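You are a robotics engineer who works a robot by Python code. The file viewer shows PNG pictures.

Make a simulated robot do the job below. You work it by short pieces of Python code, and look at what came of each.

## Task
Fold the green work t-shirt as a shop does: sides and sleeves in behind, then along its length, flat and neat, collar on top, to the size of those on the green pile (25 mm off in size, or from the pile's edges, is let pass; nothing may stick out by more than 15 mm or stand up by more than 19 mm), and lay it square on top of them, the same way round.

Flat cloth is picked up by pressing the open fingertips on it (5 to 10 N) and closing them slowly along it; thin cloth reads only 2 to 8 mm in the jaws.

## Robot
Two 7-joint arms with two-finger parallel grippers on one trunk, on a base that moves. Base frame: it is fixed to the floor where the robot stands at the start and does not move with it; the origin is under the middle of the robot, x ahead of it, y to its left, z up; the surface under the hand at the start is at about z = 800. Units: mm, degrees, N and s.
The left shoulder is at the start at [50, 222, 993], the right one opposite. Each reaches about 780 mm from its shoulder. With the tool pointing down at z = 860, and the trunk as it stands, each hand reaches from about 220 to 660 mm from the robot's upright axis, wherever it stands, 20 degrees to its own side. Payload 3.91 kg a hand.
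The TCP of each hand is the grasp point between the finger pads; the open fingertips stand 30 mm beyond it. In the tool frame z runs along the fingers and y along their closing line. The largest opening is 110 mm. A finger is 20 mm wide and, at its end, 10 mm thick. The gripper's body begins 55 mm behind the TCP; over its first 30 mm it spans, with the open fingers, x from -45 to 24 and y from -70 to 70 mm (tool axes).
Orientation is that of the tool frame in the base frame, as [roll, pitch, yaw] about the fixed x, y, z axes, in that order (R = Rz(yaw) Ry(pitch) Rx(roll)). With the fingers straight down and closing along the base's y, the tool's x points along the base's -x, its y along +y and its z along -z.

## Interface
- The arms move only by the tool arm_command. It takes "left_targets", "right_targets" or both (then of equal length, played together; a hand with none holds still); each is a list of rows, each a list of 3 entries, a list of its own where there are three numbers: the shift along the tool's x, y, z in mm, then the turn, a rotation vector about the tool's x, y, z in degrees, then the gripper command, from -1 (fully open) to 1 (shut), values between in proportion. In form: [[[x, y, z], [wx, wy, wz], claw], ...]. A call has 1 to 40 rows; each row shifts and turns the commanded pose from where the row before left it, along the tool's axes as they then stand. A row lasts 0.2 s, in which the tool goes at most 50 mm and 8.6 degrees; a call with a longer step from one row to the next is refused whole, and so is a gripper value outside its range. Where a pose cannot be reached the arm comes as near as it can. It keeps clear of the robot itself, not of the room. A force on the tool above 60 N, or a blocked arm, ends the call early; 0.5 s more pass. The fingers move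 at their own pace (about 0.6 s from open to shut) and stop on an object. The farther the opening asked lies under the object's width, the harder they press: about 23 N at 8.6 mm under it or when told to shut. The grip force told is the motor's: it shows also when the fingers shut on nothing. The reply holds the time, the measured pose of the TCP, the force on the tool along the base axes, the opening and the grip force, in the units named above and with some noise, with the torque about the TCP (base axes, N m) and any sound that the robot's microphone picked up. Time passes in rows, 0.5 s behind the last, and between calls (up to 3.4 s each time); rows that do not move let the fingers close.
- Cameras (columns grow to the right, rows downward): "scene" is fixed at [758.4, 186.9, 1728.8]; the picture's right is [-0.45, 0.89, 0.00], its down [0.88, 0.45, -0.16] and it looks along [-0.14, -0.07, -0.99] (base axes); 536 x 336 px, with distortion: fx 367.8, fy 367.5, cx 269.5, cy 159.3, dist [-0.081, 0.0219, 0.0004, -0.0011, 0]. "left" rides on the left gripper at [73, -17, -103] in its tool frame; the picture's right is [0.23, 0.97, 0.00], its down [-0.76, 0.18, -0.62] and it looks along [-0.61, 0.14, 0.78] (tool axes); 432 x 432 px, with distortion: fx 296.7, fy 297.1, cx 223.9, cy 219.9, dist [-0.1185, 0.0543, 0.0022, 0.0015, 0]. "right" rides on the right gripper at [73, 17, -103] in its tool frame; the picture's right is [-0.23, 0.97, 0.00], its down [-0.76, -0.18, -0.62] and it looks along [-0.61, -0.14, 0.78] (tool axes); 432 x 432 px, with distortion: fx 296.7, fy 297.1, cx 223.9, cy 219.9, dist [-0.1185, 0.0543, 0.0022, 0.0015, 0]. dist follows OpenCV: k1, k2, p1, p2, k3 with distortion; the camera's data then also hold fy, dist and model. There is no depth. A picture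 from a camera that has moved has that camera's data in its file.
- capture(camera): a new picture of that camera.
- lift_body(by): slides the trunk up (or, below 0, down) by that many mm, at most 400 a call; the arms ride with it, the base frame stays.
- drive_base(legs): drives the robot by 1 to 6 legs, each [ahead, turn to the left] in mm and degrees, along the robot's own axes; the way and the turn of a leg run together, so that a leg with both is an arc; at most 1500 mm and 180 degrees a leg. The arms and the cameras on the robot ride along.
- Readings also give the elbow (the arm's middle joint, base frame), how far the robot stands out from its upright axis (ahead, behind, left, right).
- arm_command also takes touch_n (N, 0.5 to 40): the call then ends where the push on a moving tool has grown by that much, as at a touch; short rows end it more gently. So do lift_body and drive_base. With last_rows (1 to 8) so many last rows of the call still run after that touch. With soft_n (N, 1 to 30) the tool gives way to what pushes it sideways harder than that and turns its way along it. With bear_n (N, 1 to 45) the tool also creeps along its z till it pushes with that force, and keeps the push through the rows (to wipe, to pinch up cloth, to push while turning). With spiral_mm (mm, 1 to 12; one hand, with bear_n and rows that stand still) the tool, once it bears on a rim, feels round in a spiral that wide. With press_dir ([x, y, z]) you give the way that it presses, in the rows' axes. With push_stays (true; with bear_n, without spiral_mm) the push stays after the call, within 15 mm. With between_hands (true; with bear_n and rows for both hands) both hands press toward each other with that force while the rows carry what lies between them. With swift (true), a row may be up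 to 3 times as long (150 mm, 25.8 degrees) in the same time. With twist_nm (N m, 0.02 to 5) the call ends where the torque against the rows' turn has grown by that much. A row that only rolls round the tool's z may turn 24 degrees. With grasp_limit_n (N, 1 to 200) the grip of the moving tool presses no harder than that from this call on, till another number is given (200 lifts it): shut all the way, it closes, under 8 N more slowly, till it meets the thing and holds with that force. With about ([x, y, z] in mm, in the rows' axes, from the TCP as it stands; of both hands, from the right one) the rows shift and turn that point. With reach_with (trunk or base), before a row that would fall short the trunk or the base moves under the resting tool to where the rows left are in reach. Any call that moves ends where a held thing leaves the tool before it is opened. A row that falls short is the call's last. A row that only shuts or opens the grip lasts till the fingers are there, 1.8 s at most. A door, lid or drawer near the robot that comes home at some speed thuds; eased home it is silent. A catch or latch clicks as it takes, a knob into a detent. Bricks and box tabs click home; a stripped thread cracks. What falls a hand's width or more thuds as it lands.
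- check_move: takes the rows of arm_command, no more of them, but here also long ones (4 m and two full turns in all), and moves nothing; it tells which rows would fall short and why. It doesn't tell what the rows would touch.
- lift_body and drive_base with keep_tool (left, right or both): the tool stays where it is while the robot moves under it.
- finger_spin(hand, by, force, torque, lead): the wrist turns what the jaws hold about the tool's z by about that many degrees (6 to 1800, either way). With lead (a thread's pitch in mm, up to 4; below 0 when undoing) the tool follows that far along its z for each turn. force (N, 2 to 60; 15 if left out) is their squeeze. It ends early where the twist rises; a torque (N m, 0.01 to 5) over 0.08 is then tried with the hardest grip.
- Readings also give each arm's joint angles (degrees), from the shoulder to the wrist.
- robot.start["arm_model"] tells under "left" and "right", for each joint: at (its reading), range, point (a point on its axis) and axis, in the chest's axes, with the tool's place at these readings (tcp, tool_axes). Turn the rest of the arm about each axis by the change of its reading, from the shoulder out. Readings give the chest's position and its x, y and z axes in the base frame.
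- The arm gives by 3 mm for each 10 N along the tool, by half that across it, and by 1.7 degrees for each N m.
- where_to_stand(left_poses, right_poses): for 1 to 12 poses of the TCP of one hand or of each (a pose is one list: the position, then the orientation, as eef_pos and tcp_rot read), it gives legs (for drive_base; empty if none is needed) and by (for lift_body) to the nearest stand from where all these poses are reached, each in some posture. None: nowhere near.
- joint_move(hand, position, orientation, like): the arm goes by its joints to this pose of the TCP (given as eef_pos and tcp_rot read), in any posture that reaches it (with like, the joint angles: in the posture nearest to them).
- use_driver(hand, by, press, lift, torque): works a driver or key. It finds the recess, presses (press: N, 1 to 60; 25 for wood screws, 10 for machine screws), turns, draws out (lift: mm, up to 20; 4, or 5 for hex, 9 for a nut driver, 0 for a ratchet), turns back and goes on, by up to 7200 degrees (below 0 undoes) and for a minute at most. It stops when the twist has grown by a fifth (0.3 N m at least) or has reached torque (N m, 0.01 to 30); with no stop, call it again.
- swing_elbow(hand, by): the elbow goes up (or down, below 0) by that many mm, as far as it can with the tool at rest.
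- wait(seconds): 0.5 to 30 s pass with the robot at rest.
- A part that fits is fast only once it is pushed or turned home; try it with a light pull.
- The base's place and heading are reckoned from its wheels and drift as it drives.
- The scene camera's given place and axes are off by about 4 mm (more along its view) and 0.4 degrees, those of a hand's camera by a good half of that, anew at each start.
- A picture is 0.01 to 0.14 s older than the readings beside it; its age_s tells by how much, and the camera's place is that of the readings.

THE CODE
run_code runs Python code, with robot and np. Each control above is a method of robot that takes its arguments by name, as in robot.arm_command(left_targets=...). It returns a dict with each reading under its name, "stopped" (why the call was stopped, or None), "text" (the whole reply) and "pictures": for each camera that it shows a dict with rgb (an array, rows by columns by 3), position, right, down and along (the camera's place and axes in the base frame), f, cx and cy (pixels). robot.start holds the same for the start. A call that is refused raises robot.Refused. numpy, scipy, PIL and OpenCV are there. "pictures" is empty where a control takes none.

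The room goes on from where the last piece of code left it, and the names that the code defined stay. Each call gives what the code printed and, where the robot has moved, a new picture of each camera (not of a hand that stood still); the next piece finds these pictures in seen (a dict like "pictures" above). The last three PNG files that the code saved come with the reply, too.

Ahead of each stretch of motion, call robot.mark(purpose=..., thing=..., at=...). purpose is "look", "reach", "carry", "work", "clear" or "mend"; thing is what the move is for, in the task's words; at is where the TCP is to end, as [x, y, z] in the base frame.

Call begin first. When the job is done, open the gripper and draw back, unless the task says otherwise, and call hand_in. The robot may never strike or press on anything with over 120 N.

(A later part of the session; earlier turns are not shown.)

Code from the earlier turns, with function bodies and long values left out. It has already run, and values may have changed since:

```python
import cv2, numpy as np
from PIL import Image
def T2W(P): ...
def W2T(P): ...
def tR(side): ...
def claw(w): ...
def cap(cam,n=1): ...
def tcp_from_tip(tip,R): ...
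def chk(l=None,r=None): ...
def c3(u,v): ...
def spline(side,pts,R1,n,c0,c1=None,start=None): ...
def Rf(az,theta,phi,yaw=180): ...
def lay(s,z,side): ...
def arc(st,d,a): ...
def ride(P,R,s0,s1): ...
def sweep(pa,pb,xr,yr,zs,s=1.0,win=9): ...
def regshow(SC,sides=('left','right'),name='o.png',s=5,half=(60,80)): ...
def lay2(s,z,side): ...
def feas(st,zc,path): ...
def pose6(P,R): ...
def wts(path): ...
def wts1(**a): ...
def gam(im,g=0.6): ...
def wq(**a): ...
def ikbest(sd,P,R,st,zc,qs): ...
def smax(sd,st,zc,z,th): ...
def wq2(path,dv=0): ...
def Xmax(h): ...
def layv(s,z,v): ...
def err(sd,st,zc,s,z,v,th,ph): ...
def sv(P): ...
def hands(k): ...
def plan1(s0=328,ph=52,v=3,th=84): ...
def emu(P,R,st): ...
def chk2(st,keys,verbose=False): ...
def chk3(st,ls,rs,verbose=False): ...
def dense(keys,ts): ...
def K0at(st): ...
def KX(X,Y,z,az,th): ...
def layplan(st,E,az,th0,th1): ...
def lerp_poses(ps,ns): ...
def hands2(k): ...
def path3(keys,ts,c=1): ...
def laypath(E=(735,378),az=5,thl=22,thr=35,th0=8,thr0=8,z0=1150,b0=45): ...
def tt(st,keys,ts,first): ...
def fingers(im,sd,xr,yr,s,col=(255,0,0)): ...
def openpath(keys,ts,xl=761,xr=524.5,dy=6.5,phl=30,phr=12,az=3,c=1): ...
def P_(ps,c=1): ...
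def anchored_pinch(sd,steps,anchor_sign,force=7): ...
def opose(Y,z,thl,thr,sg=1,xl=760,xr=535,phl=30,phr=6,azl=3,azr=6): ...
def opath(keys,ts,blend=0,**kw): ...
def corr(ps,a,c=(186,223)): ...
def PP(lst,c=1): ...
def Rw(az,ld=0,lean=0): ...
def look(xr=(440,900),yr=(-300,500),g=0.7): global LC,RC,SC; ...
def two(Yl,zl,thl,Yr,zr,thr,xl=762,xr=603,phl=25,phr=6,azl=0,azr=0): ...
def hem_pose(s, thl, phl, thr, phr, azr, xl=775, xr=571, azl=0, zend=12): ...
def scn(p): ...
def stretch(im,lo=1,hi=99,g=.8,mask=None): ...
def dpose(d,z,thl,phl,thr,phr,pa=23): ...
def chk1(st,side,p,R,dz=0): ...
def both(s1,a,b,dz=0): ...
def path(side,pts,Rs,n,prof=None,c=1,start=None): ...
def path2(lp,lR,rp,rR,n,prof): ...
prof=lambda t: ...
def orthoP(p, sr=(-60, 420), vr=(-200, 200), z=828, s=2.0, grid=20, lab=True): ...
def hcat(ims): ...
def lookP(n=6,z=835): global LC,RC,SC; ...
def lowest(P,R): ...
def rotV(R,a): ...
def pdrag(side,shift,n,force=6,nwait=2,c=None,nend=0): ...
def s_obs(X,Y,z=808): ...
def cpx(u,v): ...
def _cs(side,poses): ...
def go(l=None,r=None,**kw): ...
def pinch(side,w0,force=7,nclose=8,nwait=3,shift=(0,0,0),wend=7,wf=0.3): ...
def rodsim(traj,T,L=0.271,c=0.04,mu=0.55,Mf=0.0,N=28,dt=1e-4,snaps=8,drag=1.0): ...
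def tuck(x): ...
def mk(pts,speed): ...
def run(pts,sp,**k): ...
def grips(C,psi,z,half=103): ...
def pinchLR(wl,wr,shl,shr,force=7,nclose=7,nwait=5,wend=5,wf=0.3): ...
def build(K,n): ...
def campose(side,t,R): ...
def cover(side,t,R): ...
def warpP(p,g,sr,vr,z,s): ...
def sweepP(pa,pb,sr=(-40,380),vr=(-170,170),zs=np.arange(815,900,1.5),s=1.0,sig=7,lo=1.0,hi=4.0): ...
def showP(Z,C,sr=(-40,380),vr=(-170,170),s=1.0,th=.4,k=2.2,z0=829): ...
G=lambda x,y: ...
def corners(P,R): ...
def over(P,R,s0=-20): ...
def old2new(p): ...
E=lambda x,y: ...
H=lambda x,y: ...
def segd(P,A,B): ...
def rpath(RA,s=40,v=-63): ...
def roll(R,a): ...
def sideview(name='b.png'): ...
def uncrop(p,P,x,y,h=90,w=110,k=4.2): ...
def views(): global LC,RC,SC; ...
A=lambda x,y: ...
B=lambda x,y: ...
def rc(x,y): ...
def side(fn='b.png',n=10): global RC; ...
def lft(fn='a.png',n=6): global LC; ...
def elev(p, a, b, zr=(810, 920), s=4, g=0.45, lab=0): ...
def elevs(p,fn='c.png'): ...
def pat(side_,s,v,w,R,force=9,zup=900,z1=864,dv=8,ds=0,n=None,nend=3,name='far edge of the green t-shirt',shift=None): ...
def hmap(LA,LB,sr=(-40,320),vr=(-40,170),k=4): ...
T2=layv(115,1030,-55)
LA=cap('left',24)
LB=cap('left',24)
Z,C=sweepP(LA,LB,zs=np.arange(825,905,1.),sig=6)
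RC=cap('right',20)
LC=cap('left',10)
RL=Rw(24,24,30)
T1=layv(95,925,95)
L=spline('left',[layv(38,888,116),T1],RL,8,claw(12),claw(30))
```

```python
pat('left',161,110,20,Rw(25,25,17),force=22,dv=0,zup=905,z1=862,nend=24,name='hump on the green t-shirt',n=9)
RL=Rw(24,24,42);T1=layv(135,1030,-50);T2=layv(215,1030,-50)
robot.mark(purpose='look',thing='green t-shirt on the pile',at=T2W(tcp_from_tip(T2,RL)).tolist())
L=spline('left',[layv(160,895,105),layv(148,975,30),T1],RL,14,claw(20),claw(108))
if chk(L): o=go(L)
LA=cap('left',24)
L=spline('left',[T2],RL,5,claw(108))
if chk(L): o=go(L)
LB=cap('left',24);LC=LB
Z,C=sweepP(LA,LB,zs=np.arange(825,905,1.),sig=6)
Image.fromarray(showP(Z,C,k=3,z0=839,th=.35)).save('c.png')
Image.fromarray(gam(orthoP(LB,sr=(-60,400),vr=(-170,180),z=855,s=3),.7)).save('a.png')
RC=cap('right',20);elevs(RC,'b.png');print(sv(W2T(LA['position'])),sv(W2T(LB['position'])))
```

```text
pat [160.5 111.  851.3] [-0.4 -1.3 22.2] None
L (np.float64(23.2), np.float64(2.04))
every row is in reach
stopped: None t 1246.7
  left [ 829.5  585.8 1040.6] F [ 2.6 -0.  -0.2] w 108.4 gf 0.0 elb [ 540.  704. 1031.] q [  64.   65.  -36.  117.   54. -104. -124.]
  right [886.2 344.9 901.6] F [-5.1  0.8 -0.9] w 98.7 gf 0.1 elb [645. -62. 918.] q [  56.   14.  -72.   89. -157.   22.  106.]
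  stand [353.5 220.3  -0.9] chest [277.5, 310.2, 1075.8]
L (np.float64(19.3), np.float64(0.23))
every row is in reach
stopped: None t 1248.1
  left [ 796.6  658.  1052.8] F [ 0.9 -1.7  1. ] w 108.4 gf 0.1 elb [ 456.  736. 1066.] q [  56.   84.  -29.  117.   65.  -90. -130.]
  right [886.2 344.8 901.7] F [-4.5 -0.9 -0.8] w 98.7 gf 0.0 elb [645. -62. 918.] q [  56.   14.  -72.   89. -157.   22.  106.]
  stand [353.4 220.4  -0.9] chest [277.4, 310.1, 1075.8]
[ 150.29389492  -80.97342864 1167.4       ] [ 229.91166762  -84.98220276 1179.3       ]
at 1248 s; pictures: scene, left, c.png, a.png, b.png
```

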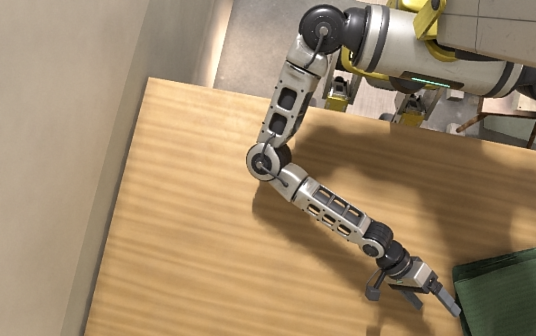

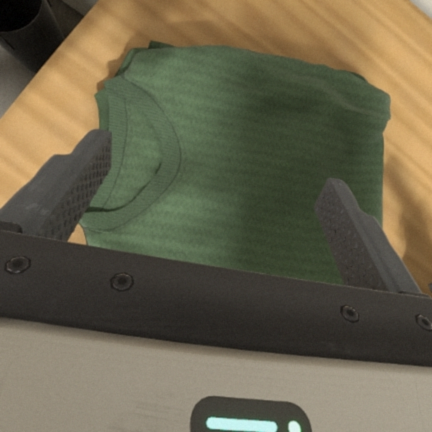

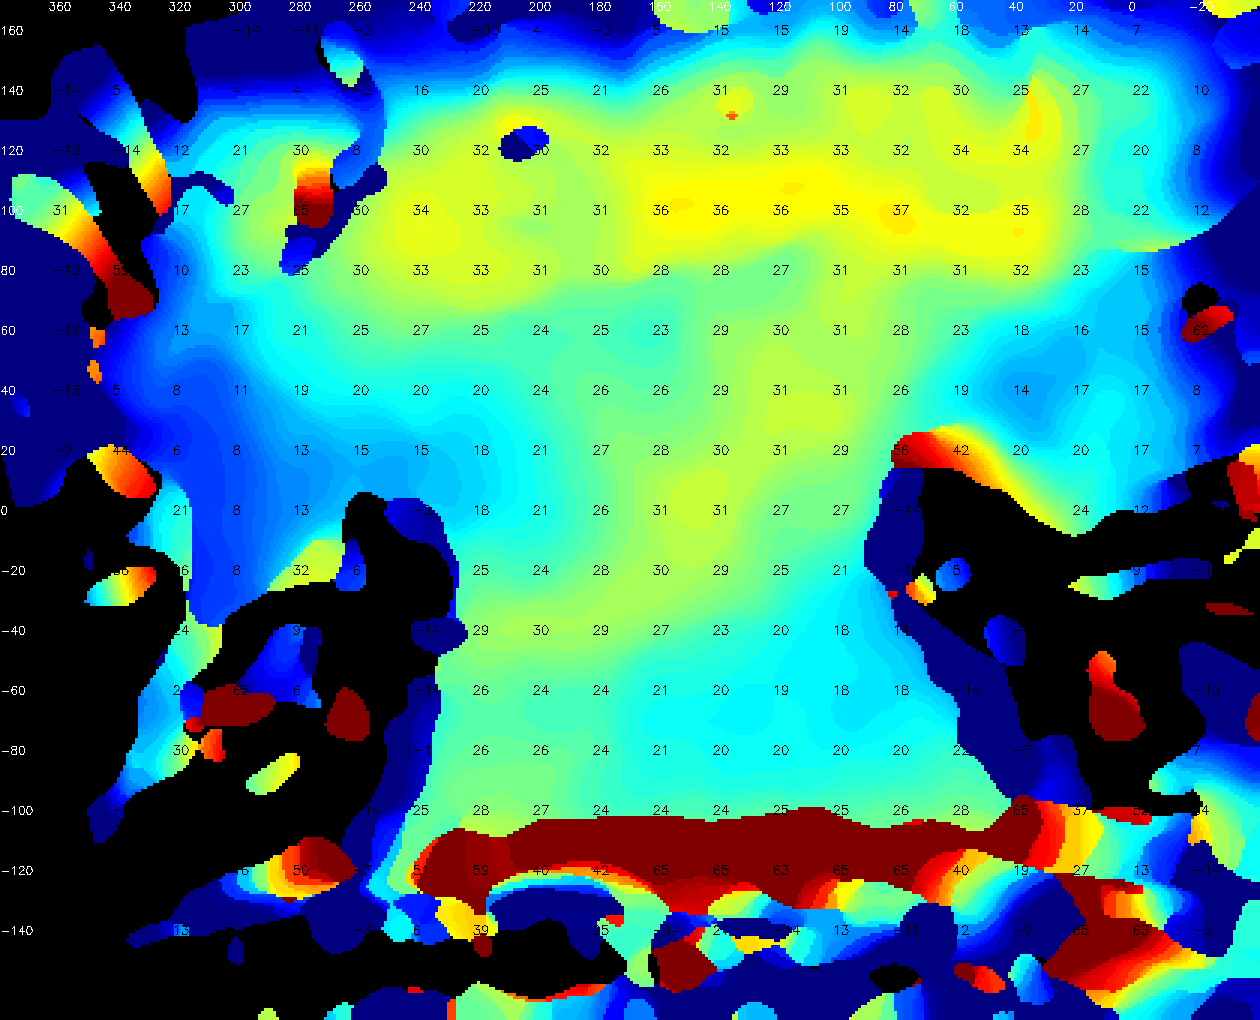

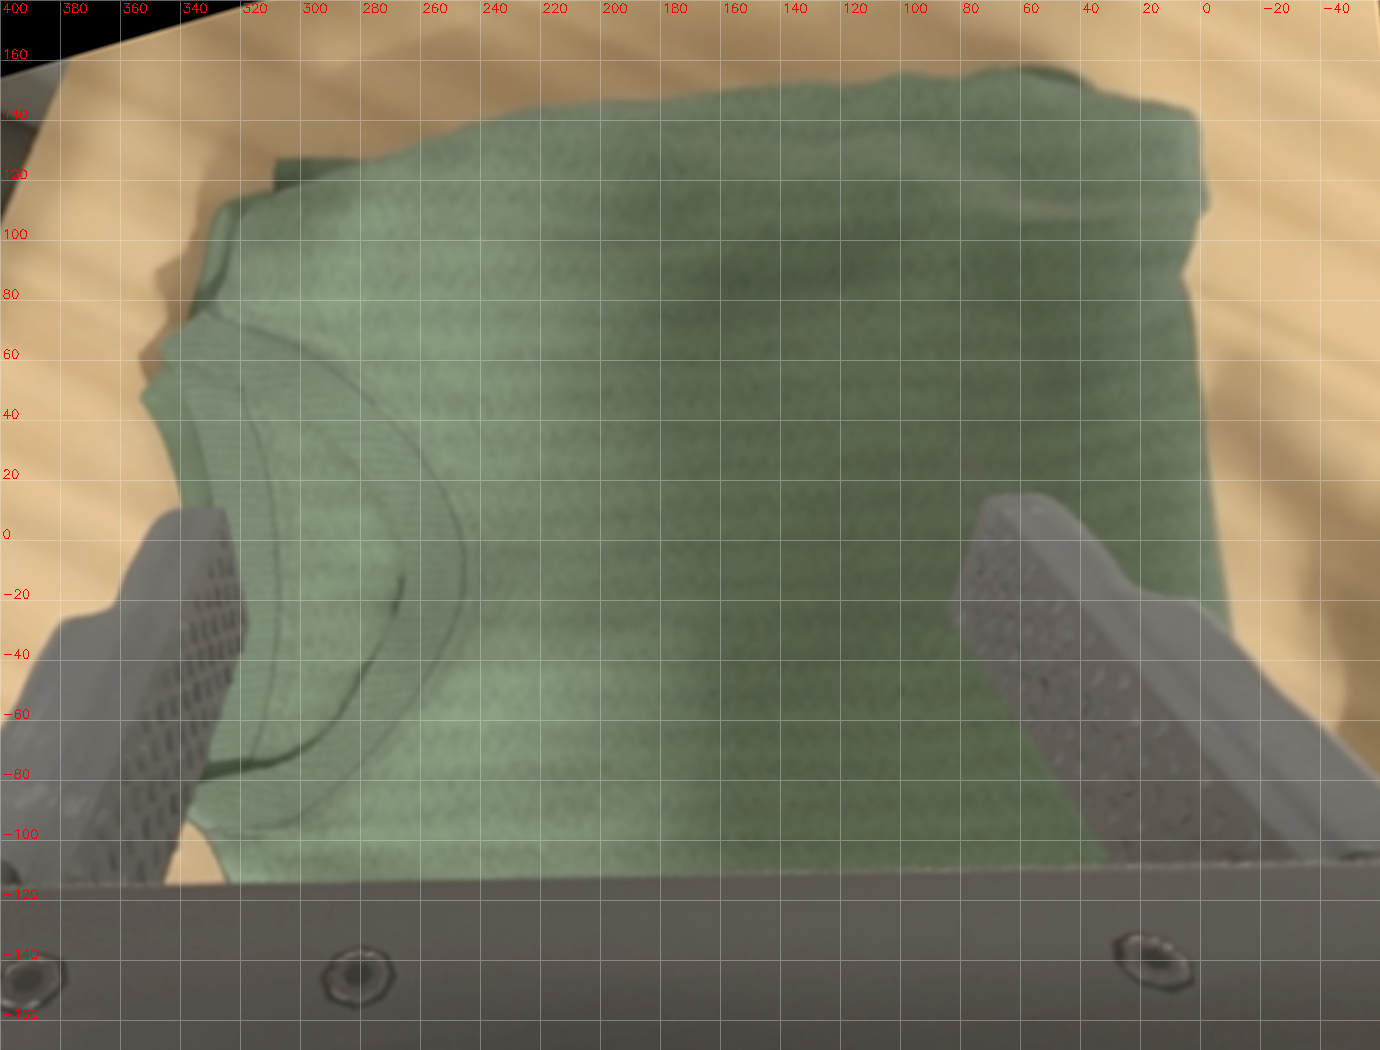

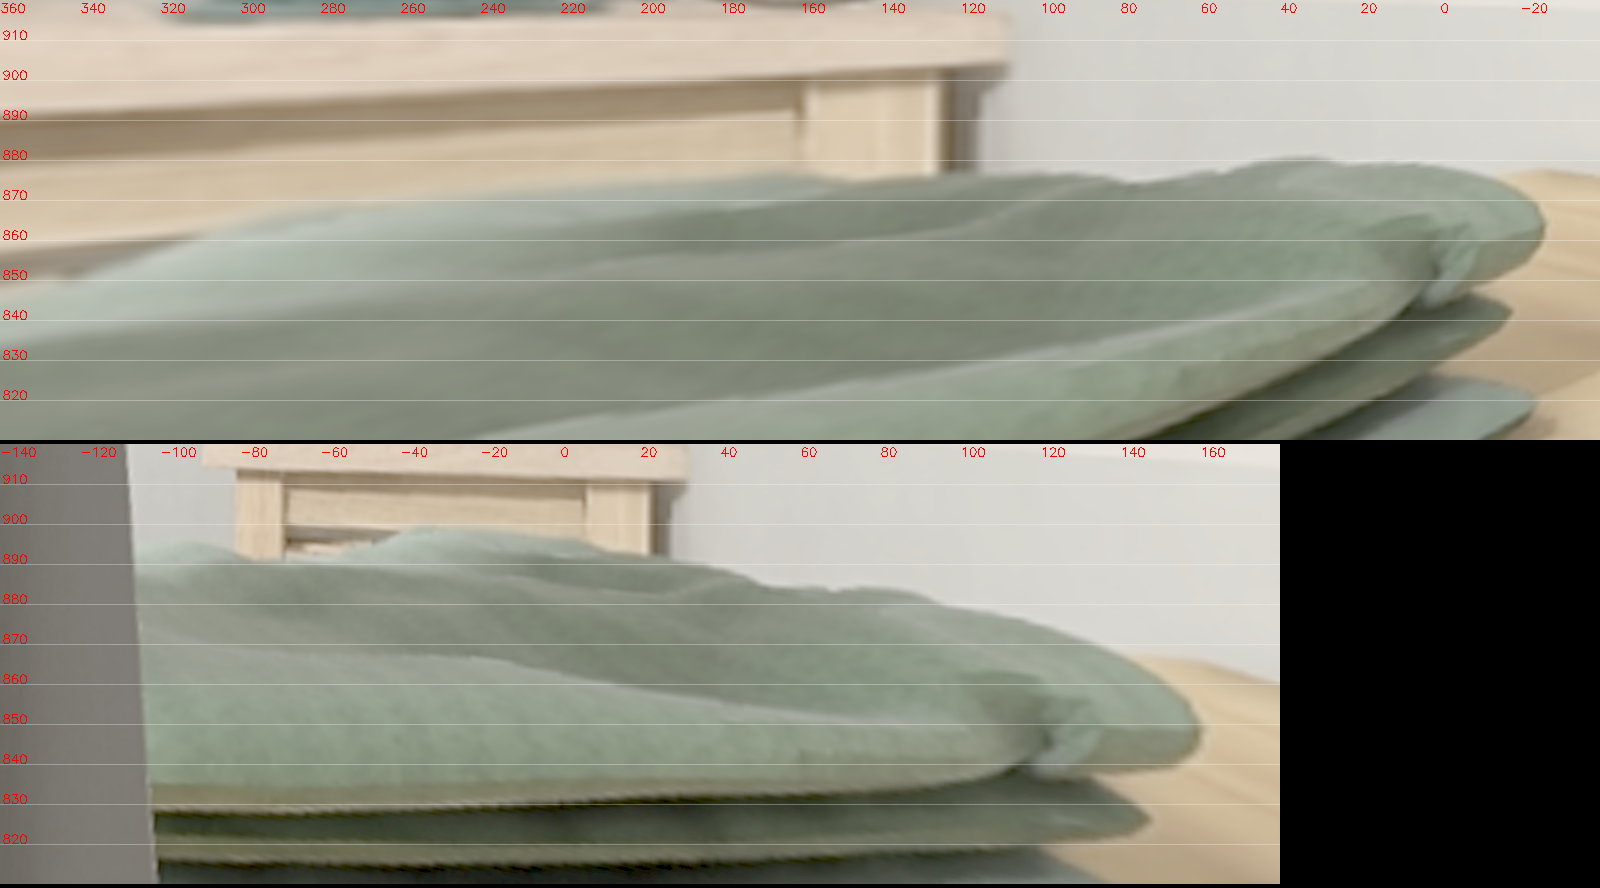

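```python
RL=Rw(24,24,40);T1=layv(235,1015,-125);T2=layv(295,1015,-135)
RR=Rw(20,30,60);TR=layv(-5,935,-205)
robot.mark(purpose='clear',thing='green t-shirt on the pile',at=T2W(tcp_from_tip(T2,RL)).tolist())
L=spline('left',[T1],RL,14,claw(108))
R_=spline('right',[layv(-78,920,-160),TR],RR,14,claw(99),claw(108))
for P,R,c in R_[::3]: print(lowest(P,R),sv(P+30*R[:,2]).round())
LF_A,LF_B,RF_side=LA,LB,RC
if chk(L,R_): o=go(L,R_)
LA=cap('left',24);RA=cap('right',24)
L=spline('left',[T2],RL,4,claw(108));R_=spline('right',[layv(-50,940,-215)],RR,4,claw(108))
if chk(L,R_): o=go(L,R_)
LB=cap('left',24);RB=cap('right',24);LC=LB;RC=RB;SC=cap('scene',16)
Z1,C1=sweepP(LA,LB,sr=(120,380),vr=(-170,30),zs=np.arange(820,905,1.),sig=5)
Z2,C2=sweepP(RA,RB,sr=(-40,180),vr=(-170,30),zs=np.arange(820,905,1.),sig=6)
Image.fromarray(hcat([showP(Z1,C1,sr=(120,380),vr=(-170,30),k=3.3,z0=839,th=.35),showP(Z2,C2,sr=(-40,180),vr=(-170,30),k=3.3,z0=839,th=.35)])).save('c.png')
Image.fromarray(gam(orthoP(LA,sr=(-60,400),vr=(-190,150),z=855,s=3),.7)).save('a.png')
Image.fromarray(hcat([cv2.resize(gam(RA['rgb'][:280],.5),None,fx=2.3,fy=2.3,interpolation=cv2.INTER_CUBIC),gam(orthoP(scn(SC),sr=(-60,200),vr=(-180,60),z=848,s=2.7),.55)])).save('b.png')
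print(sv(W2T(LA['position'])),sv(W2T(LB['position'])))
```

```text
[-130. -190.  838.] [-94. -93. 898.]
[-139. -223.  857.] [ -91. -127.  909.]
[-137. -257.  881.] [ -76. -162.  921.]
[-114. -281.  905.] [ -46. -187.  929.]
[ -86. -295.  924.] [ -13. -202.  934.]
L (np.float64(6.7), np.float64(0.17))
R (np.float64(14.6), np.float64(5.12))
every row is in reach
stopped: None t 1251.5
  left [ 720.   647.6 1037.8] F [ 2.5 -0.1  0.1] w 108.4 gf 0.1 elb [ 357.  730. 1132.] q [  56.  107.  -36.  132.   78.  -76. -123.]
  right [735.3 390.3 949.9] F [-3.3  1.3  1.9] w 107.6 gf 0.0 elb [ 690.   37. 1019.] q [  79.   -5.  -89.  110. -159.   88.   92.]
  stand [353.5 220.3  -0.9] chest [277.4, 310.1, 1075.9]
L (np.float64(17.6), np.float64(0.07))
R (np.float64(13.2), np.float64(0.08))
every row is in reach
stopped: None t 1252.8
  left [ 687.   700.1 1038. ] F [ 2.6 -0.1  0.3] w 108.4 gf 0.0 elb [ 294.  707. 1154.] q [  62.  121.  -48.  129.   85.  -64. -136.]
  right [743.6 345.2 954.8] F [-3.6  1.5  1.3] w 107.6 gf 0.1 elb [ 695.  -11. 1038.] q [  83.    5.  -90.  118. -157.   85.   94.]
  stand [353.5 220.3  -0.9] chest [277.5, 310.1, 1076.0]
[ 251.36922656 -155.14503597 1164.6       ] [ 311.69941467 -165.1068833  1164.9       ]
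at 1253 s; pictures: scene, right, left, c.png, a.png, b.png
```

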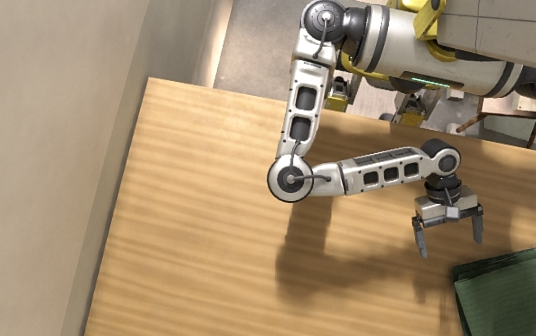

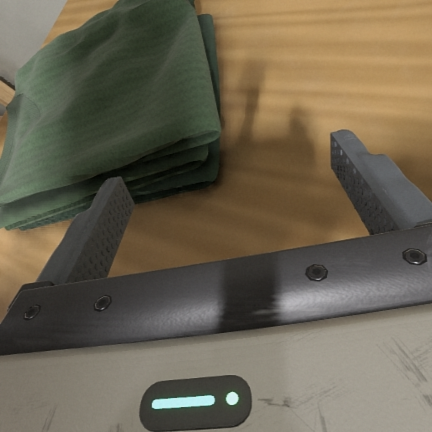

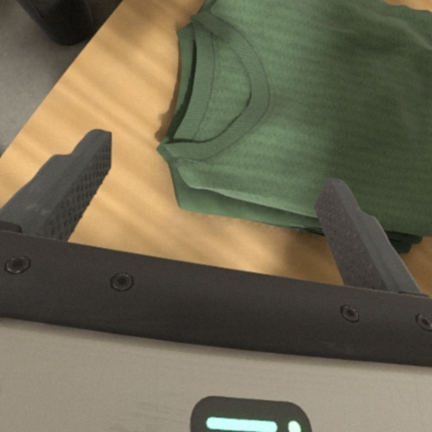

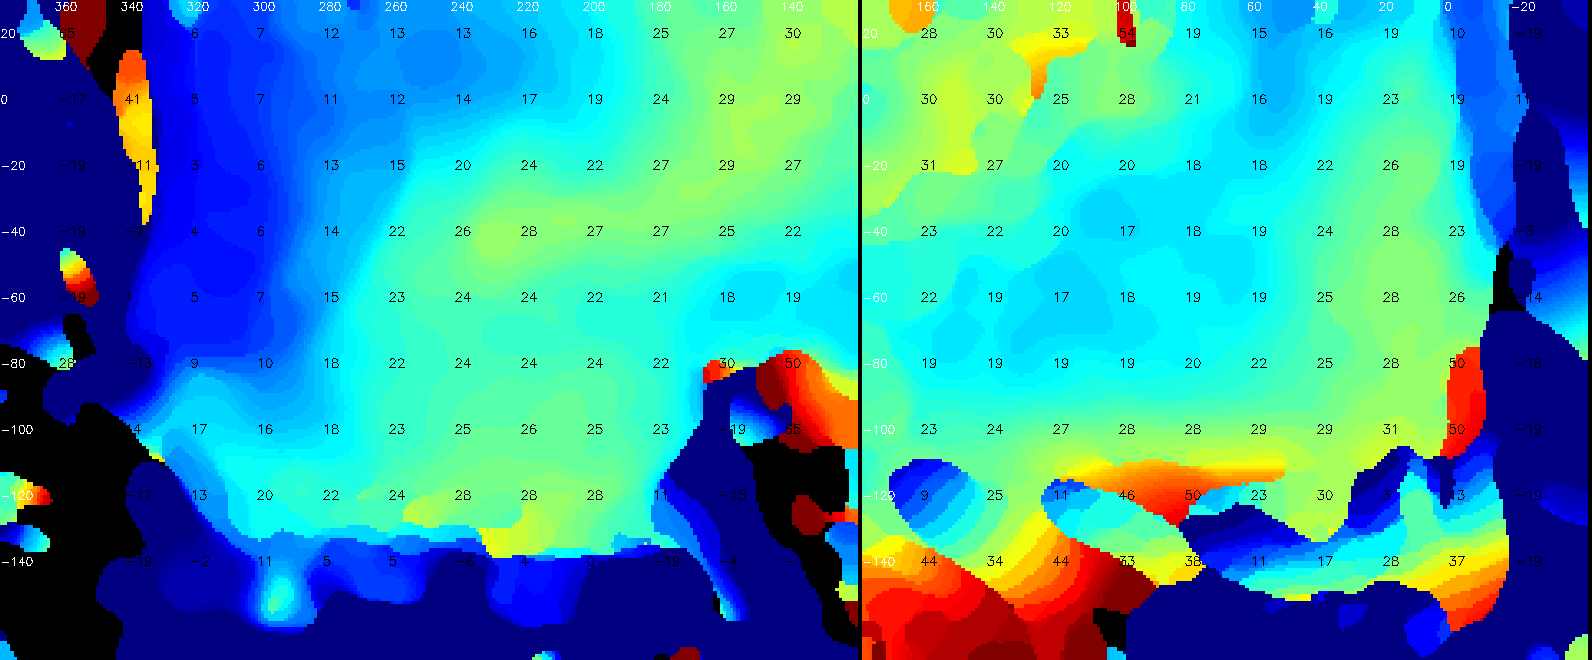

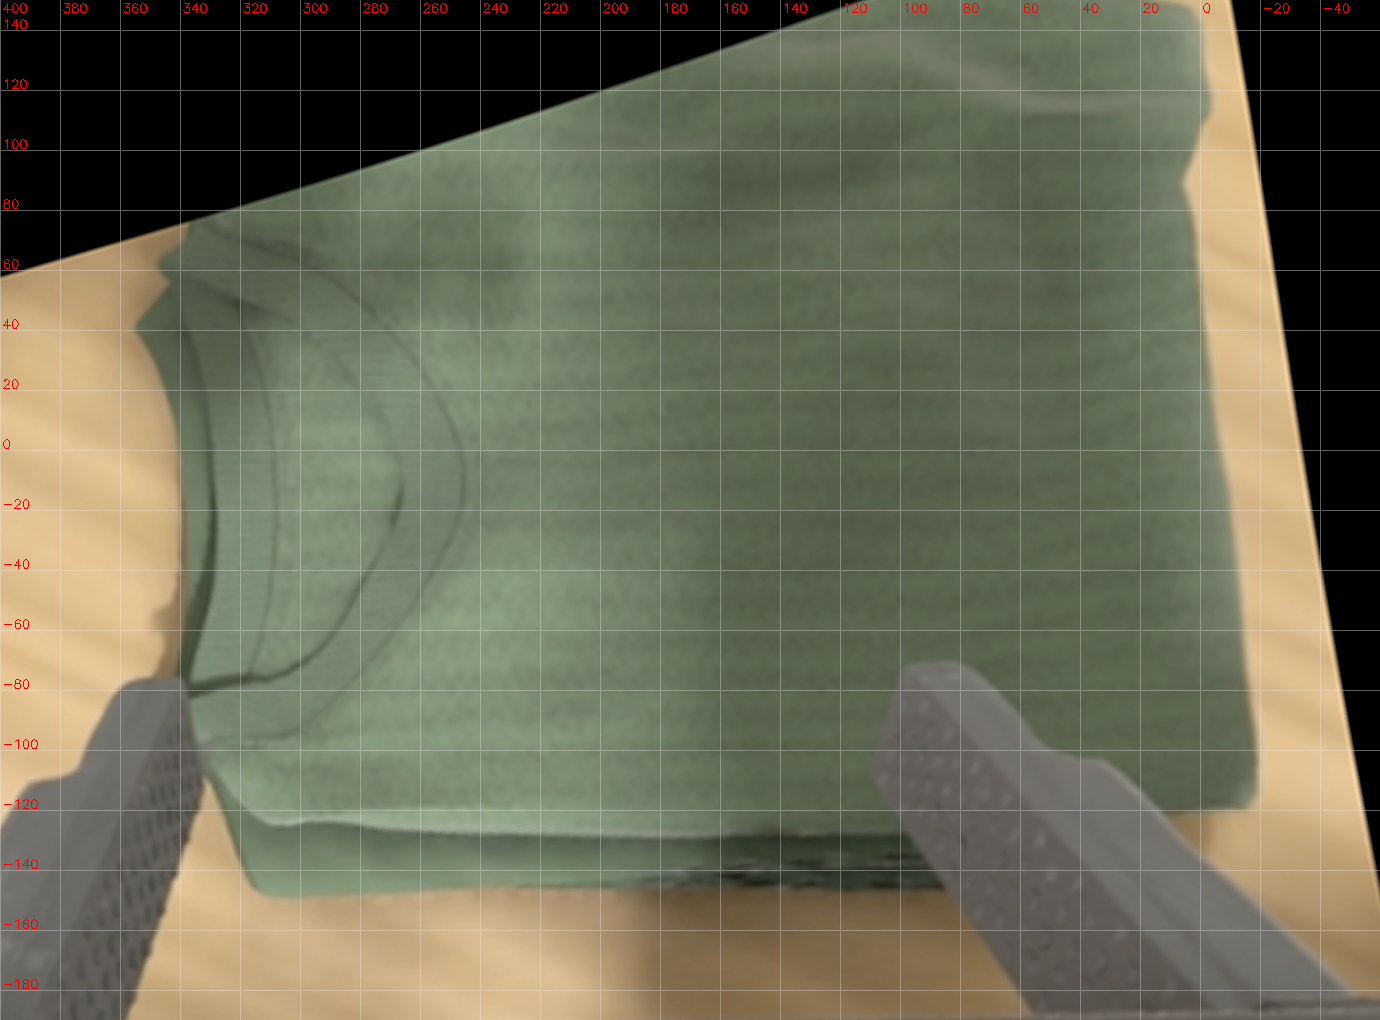

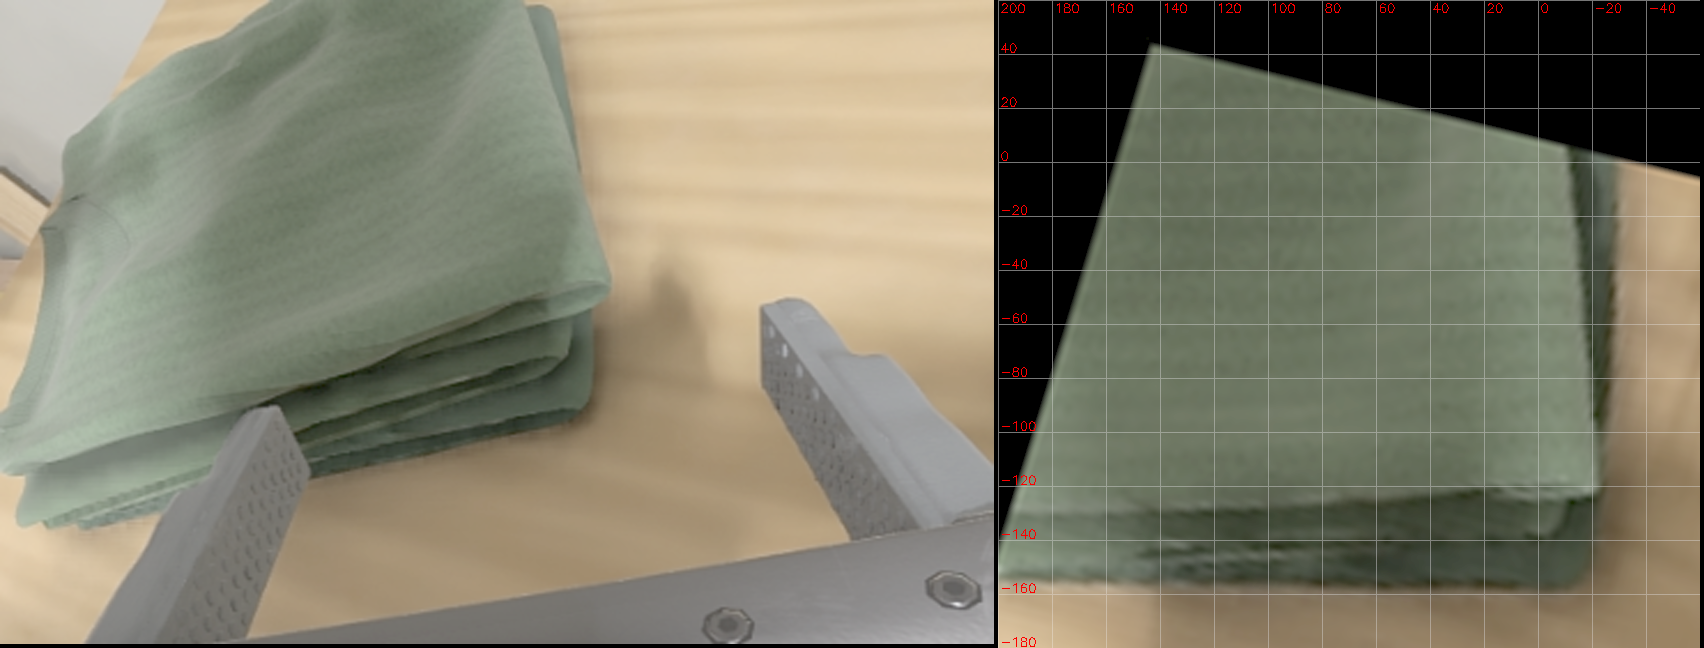

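```python
RL=Rw(24,24,42);T1=layv(290,1040,-205)
RR=tR('right');TR=layv(-60,985,-250)
robot.mark(purpose='clear',thing='green t-shirt on the pile',at=T2W(tcp_from_tip(T1,RL)).tolist())
L=spline('left',[T1],RL,6,claw(108),-1);R_=spline('right',[TR],RR,6,claw(108),-1)
if chk(L,R_): o=go(L,R_)
LC=cap('left',12);RC=cap('right',12)
Image.fromarray(np.hstack([gam(LC['rgb'][:300],.6),gam(RC['rgb'][:300],.5)])).resize((1728,600),Image.LANCZOS).save('a.png')
# outline in the frame of the pile's top shirt
pts={'near fold':(-19,-119),'far fold':(2,140),'far bulge':(55,150),'hem':(310,127),'far tip':(347,62),'near tip':(345,-85),'near shoulder':(310,-124),'near mid':(100,-128)}
print({k:(round(s-.047*v),round(v+.047*s)) for k,(s,v) in pts.items()})
```

```text
L (np.float64(14.8), np.float64(0.38))
R (np.float64(11.4), np.float64(0.0))
every row is in reach
stopped: None t 1254.5
  left [ 624.   666.8 1062.9] F [ 1.2 -1.3  1.4] w 108.4 gf 0.0 elb [ 230.  669. 1154.] q [  71.  134.  -46.  140.   95.  -66. -138.]
  right [ 715.9  321.8 1000.1] F [-2.3  2.2  1.4] w 107.6 gf 0.0 elb [ 697.  -20. 1059.] q [  86.    6.  -84.  127. -150.   93.   94.]
  stand [353.5 220.3  -0.9] chest [277.4, 310.1, 1076.0]
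{'near fold': (-13, -120), 'far fold': (-5, 140), 'far bulge': (48, 153), 'hem': (304, 142), 'far tip': (344, 78), 'near tip': (349, -69), 'near shoulder': (316, -109), 'near mid': (106, -123)}
at 1255 s; pictures: scene, right, left, a.png
```

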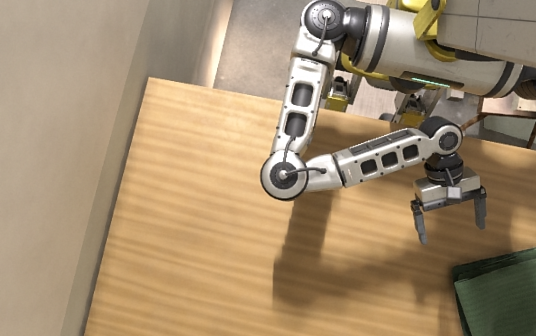

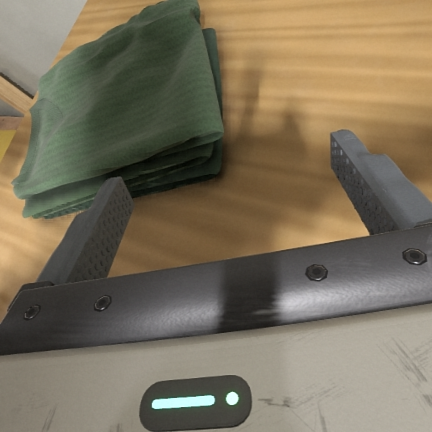

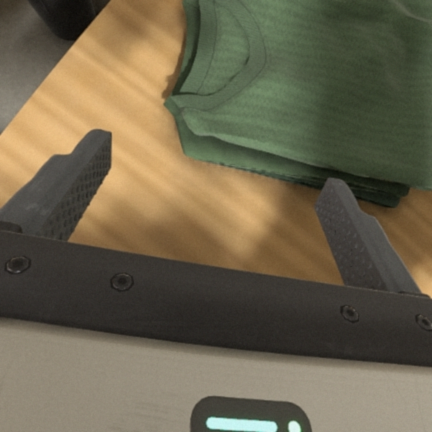

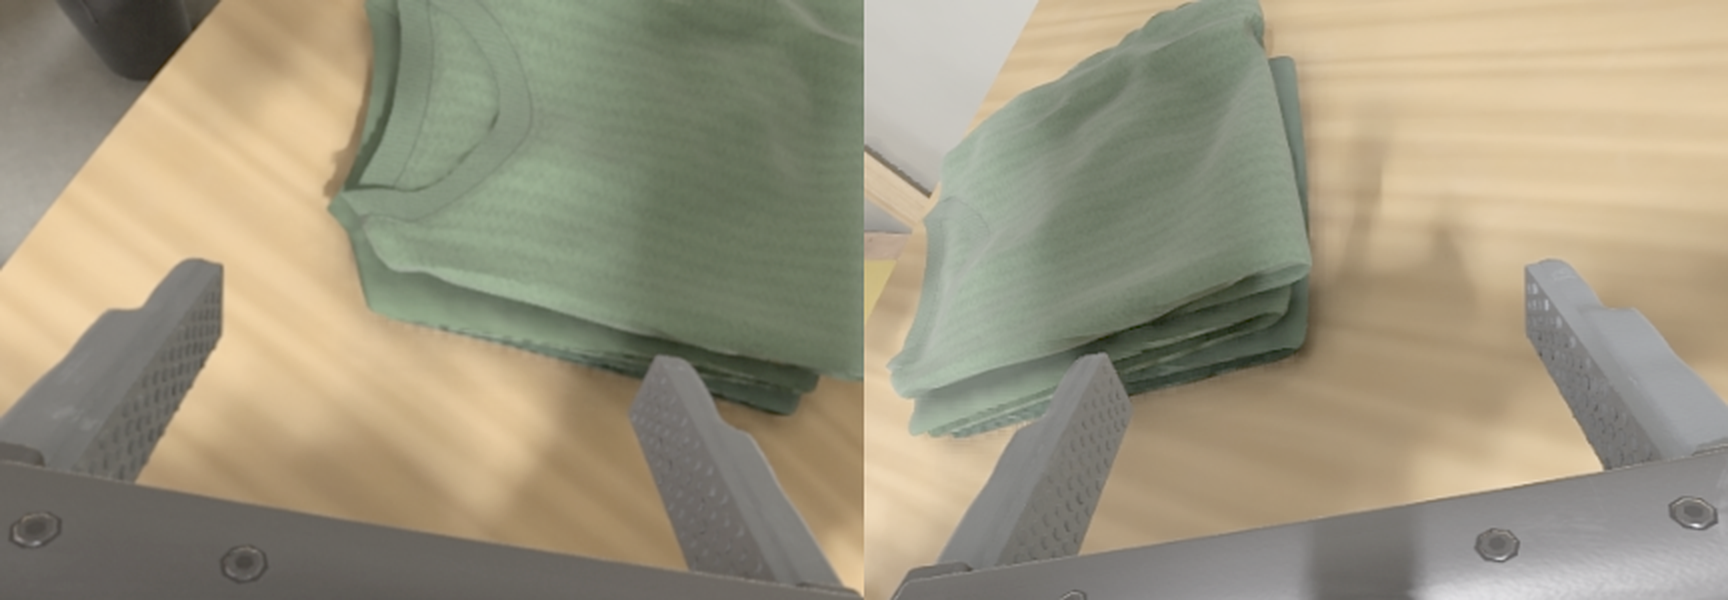

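Request:
hand_in()

```text
Handed in.
```

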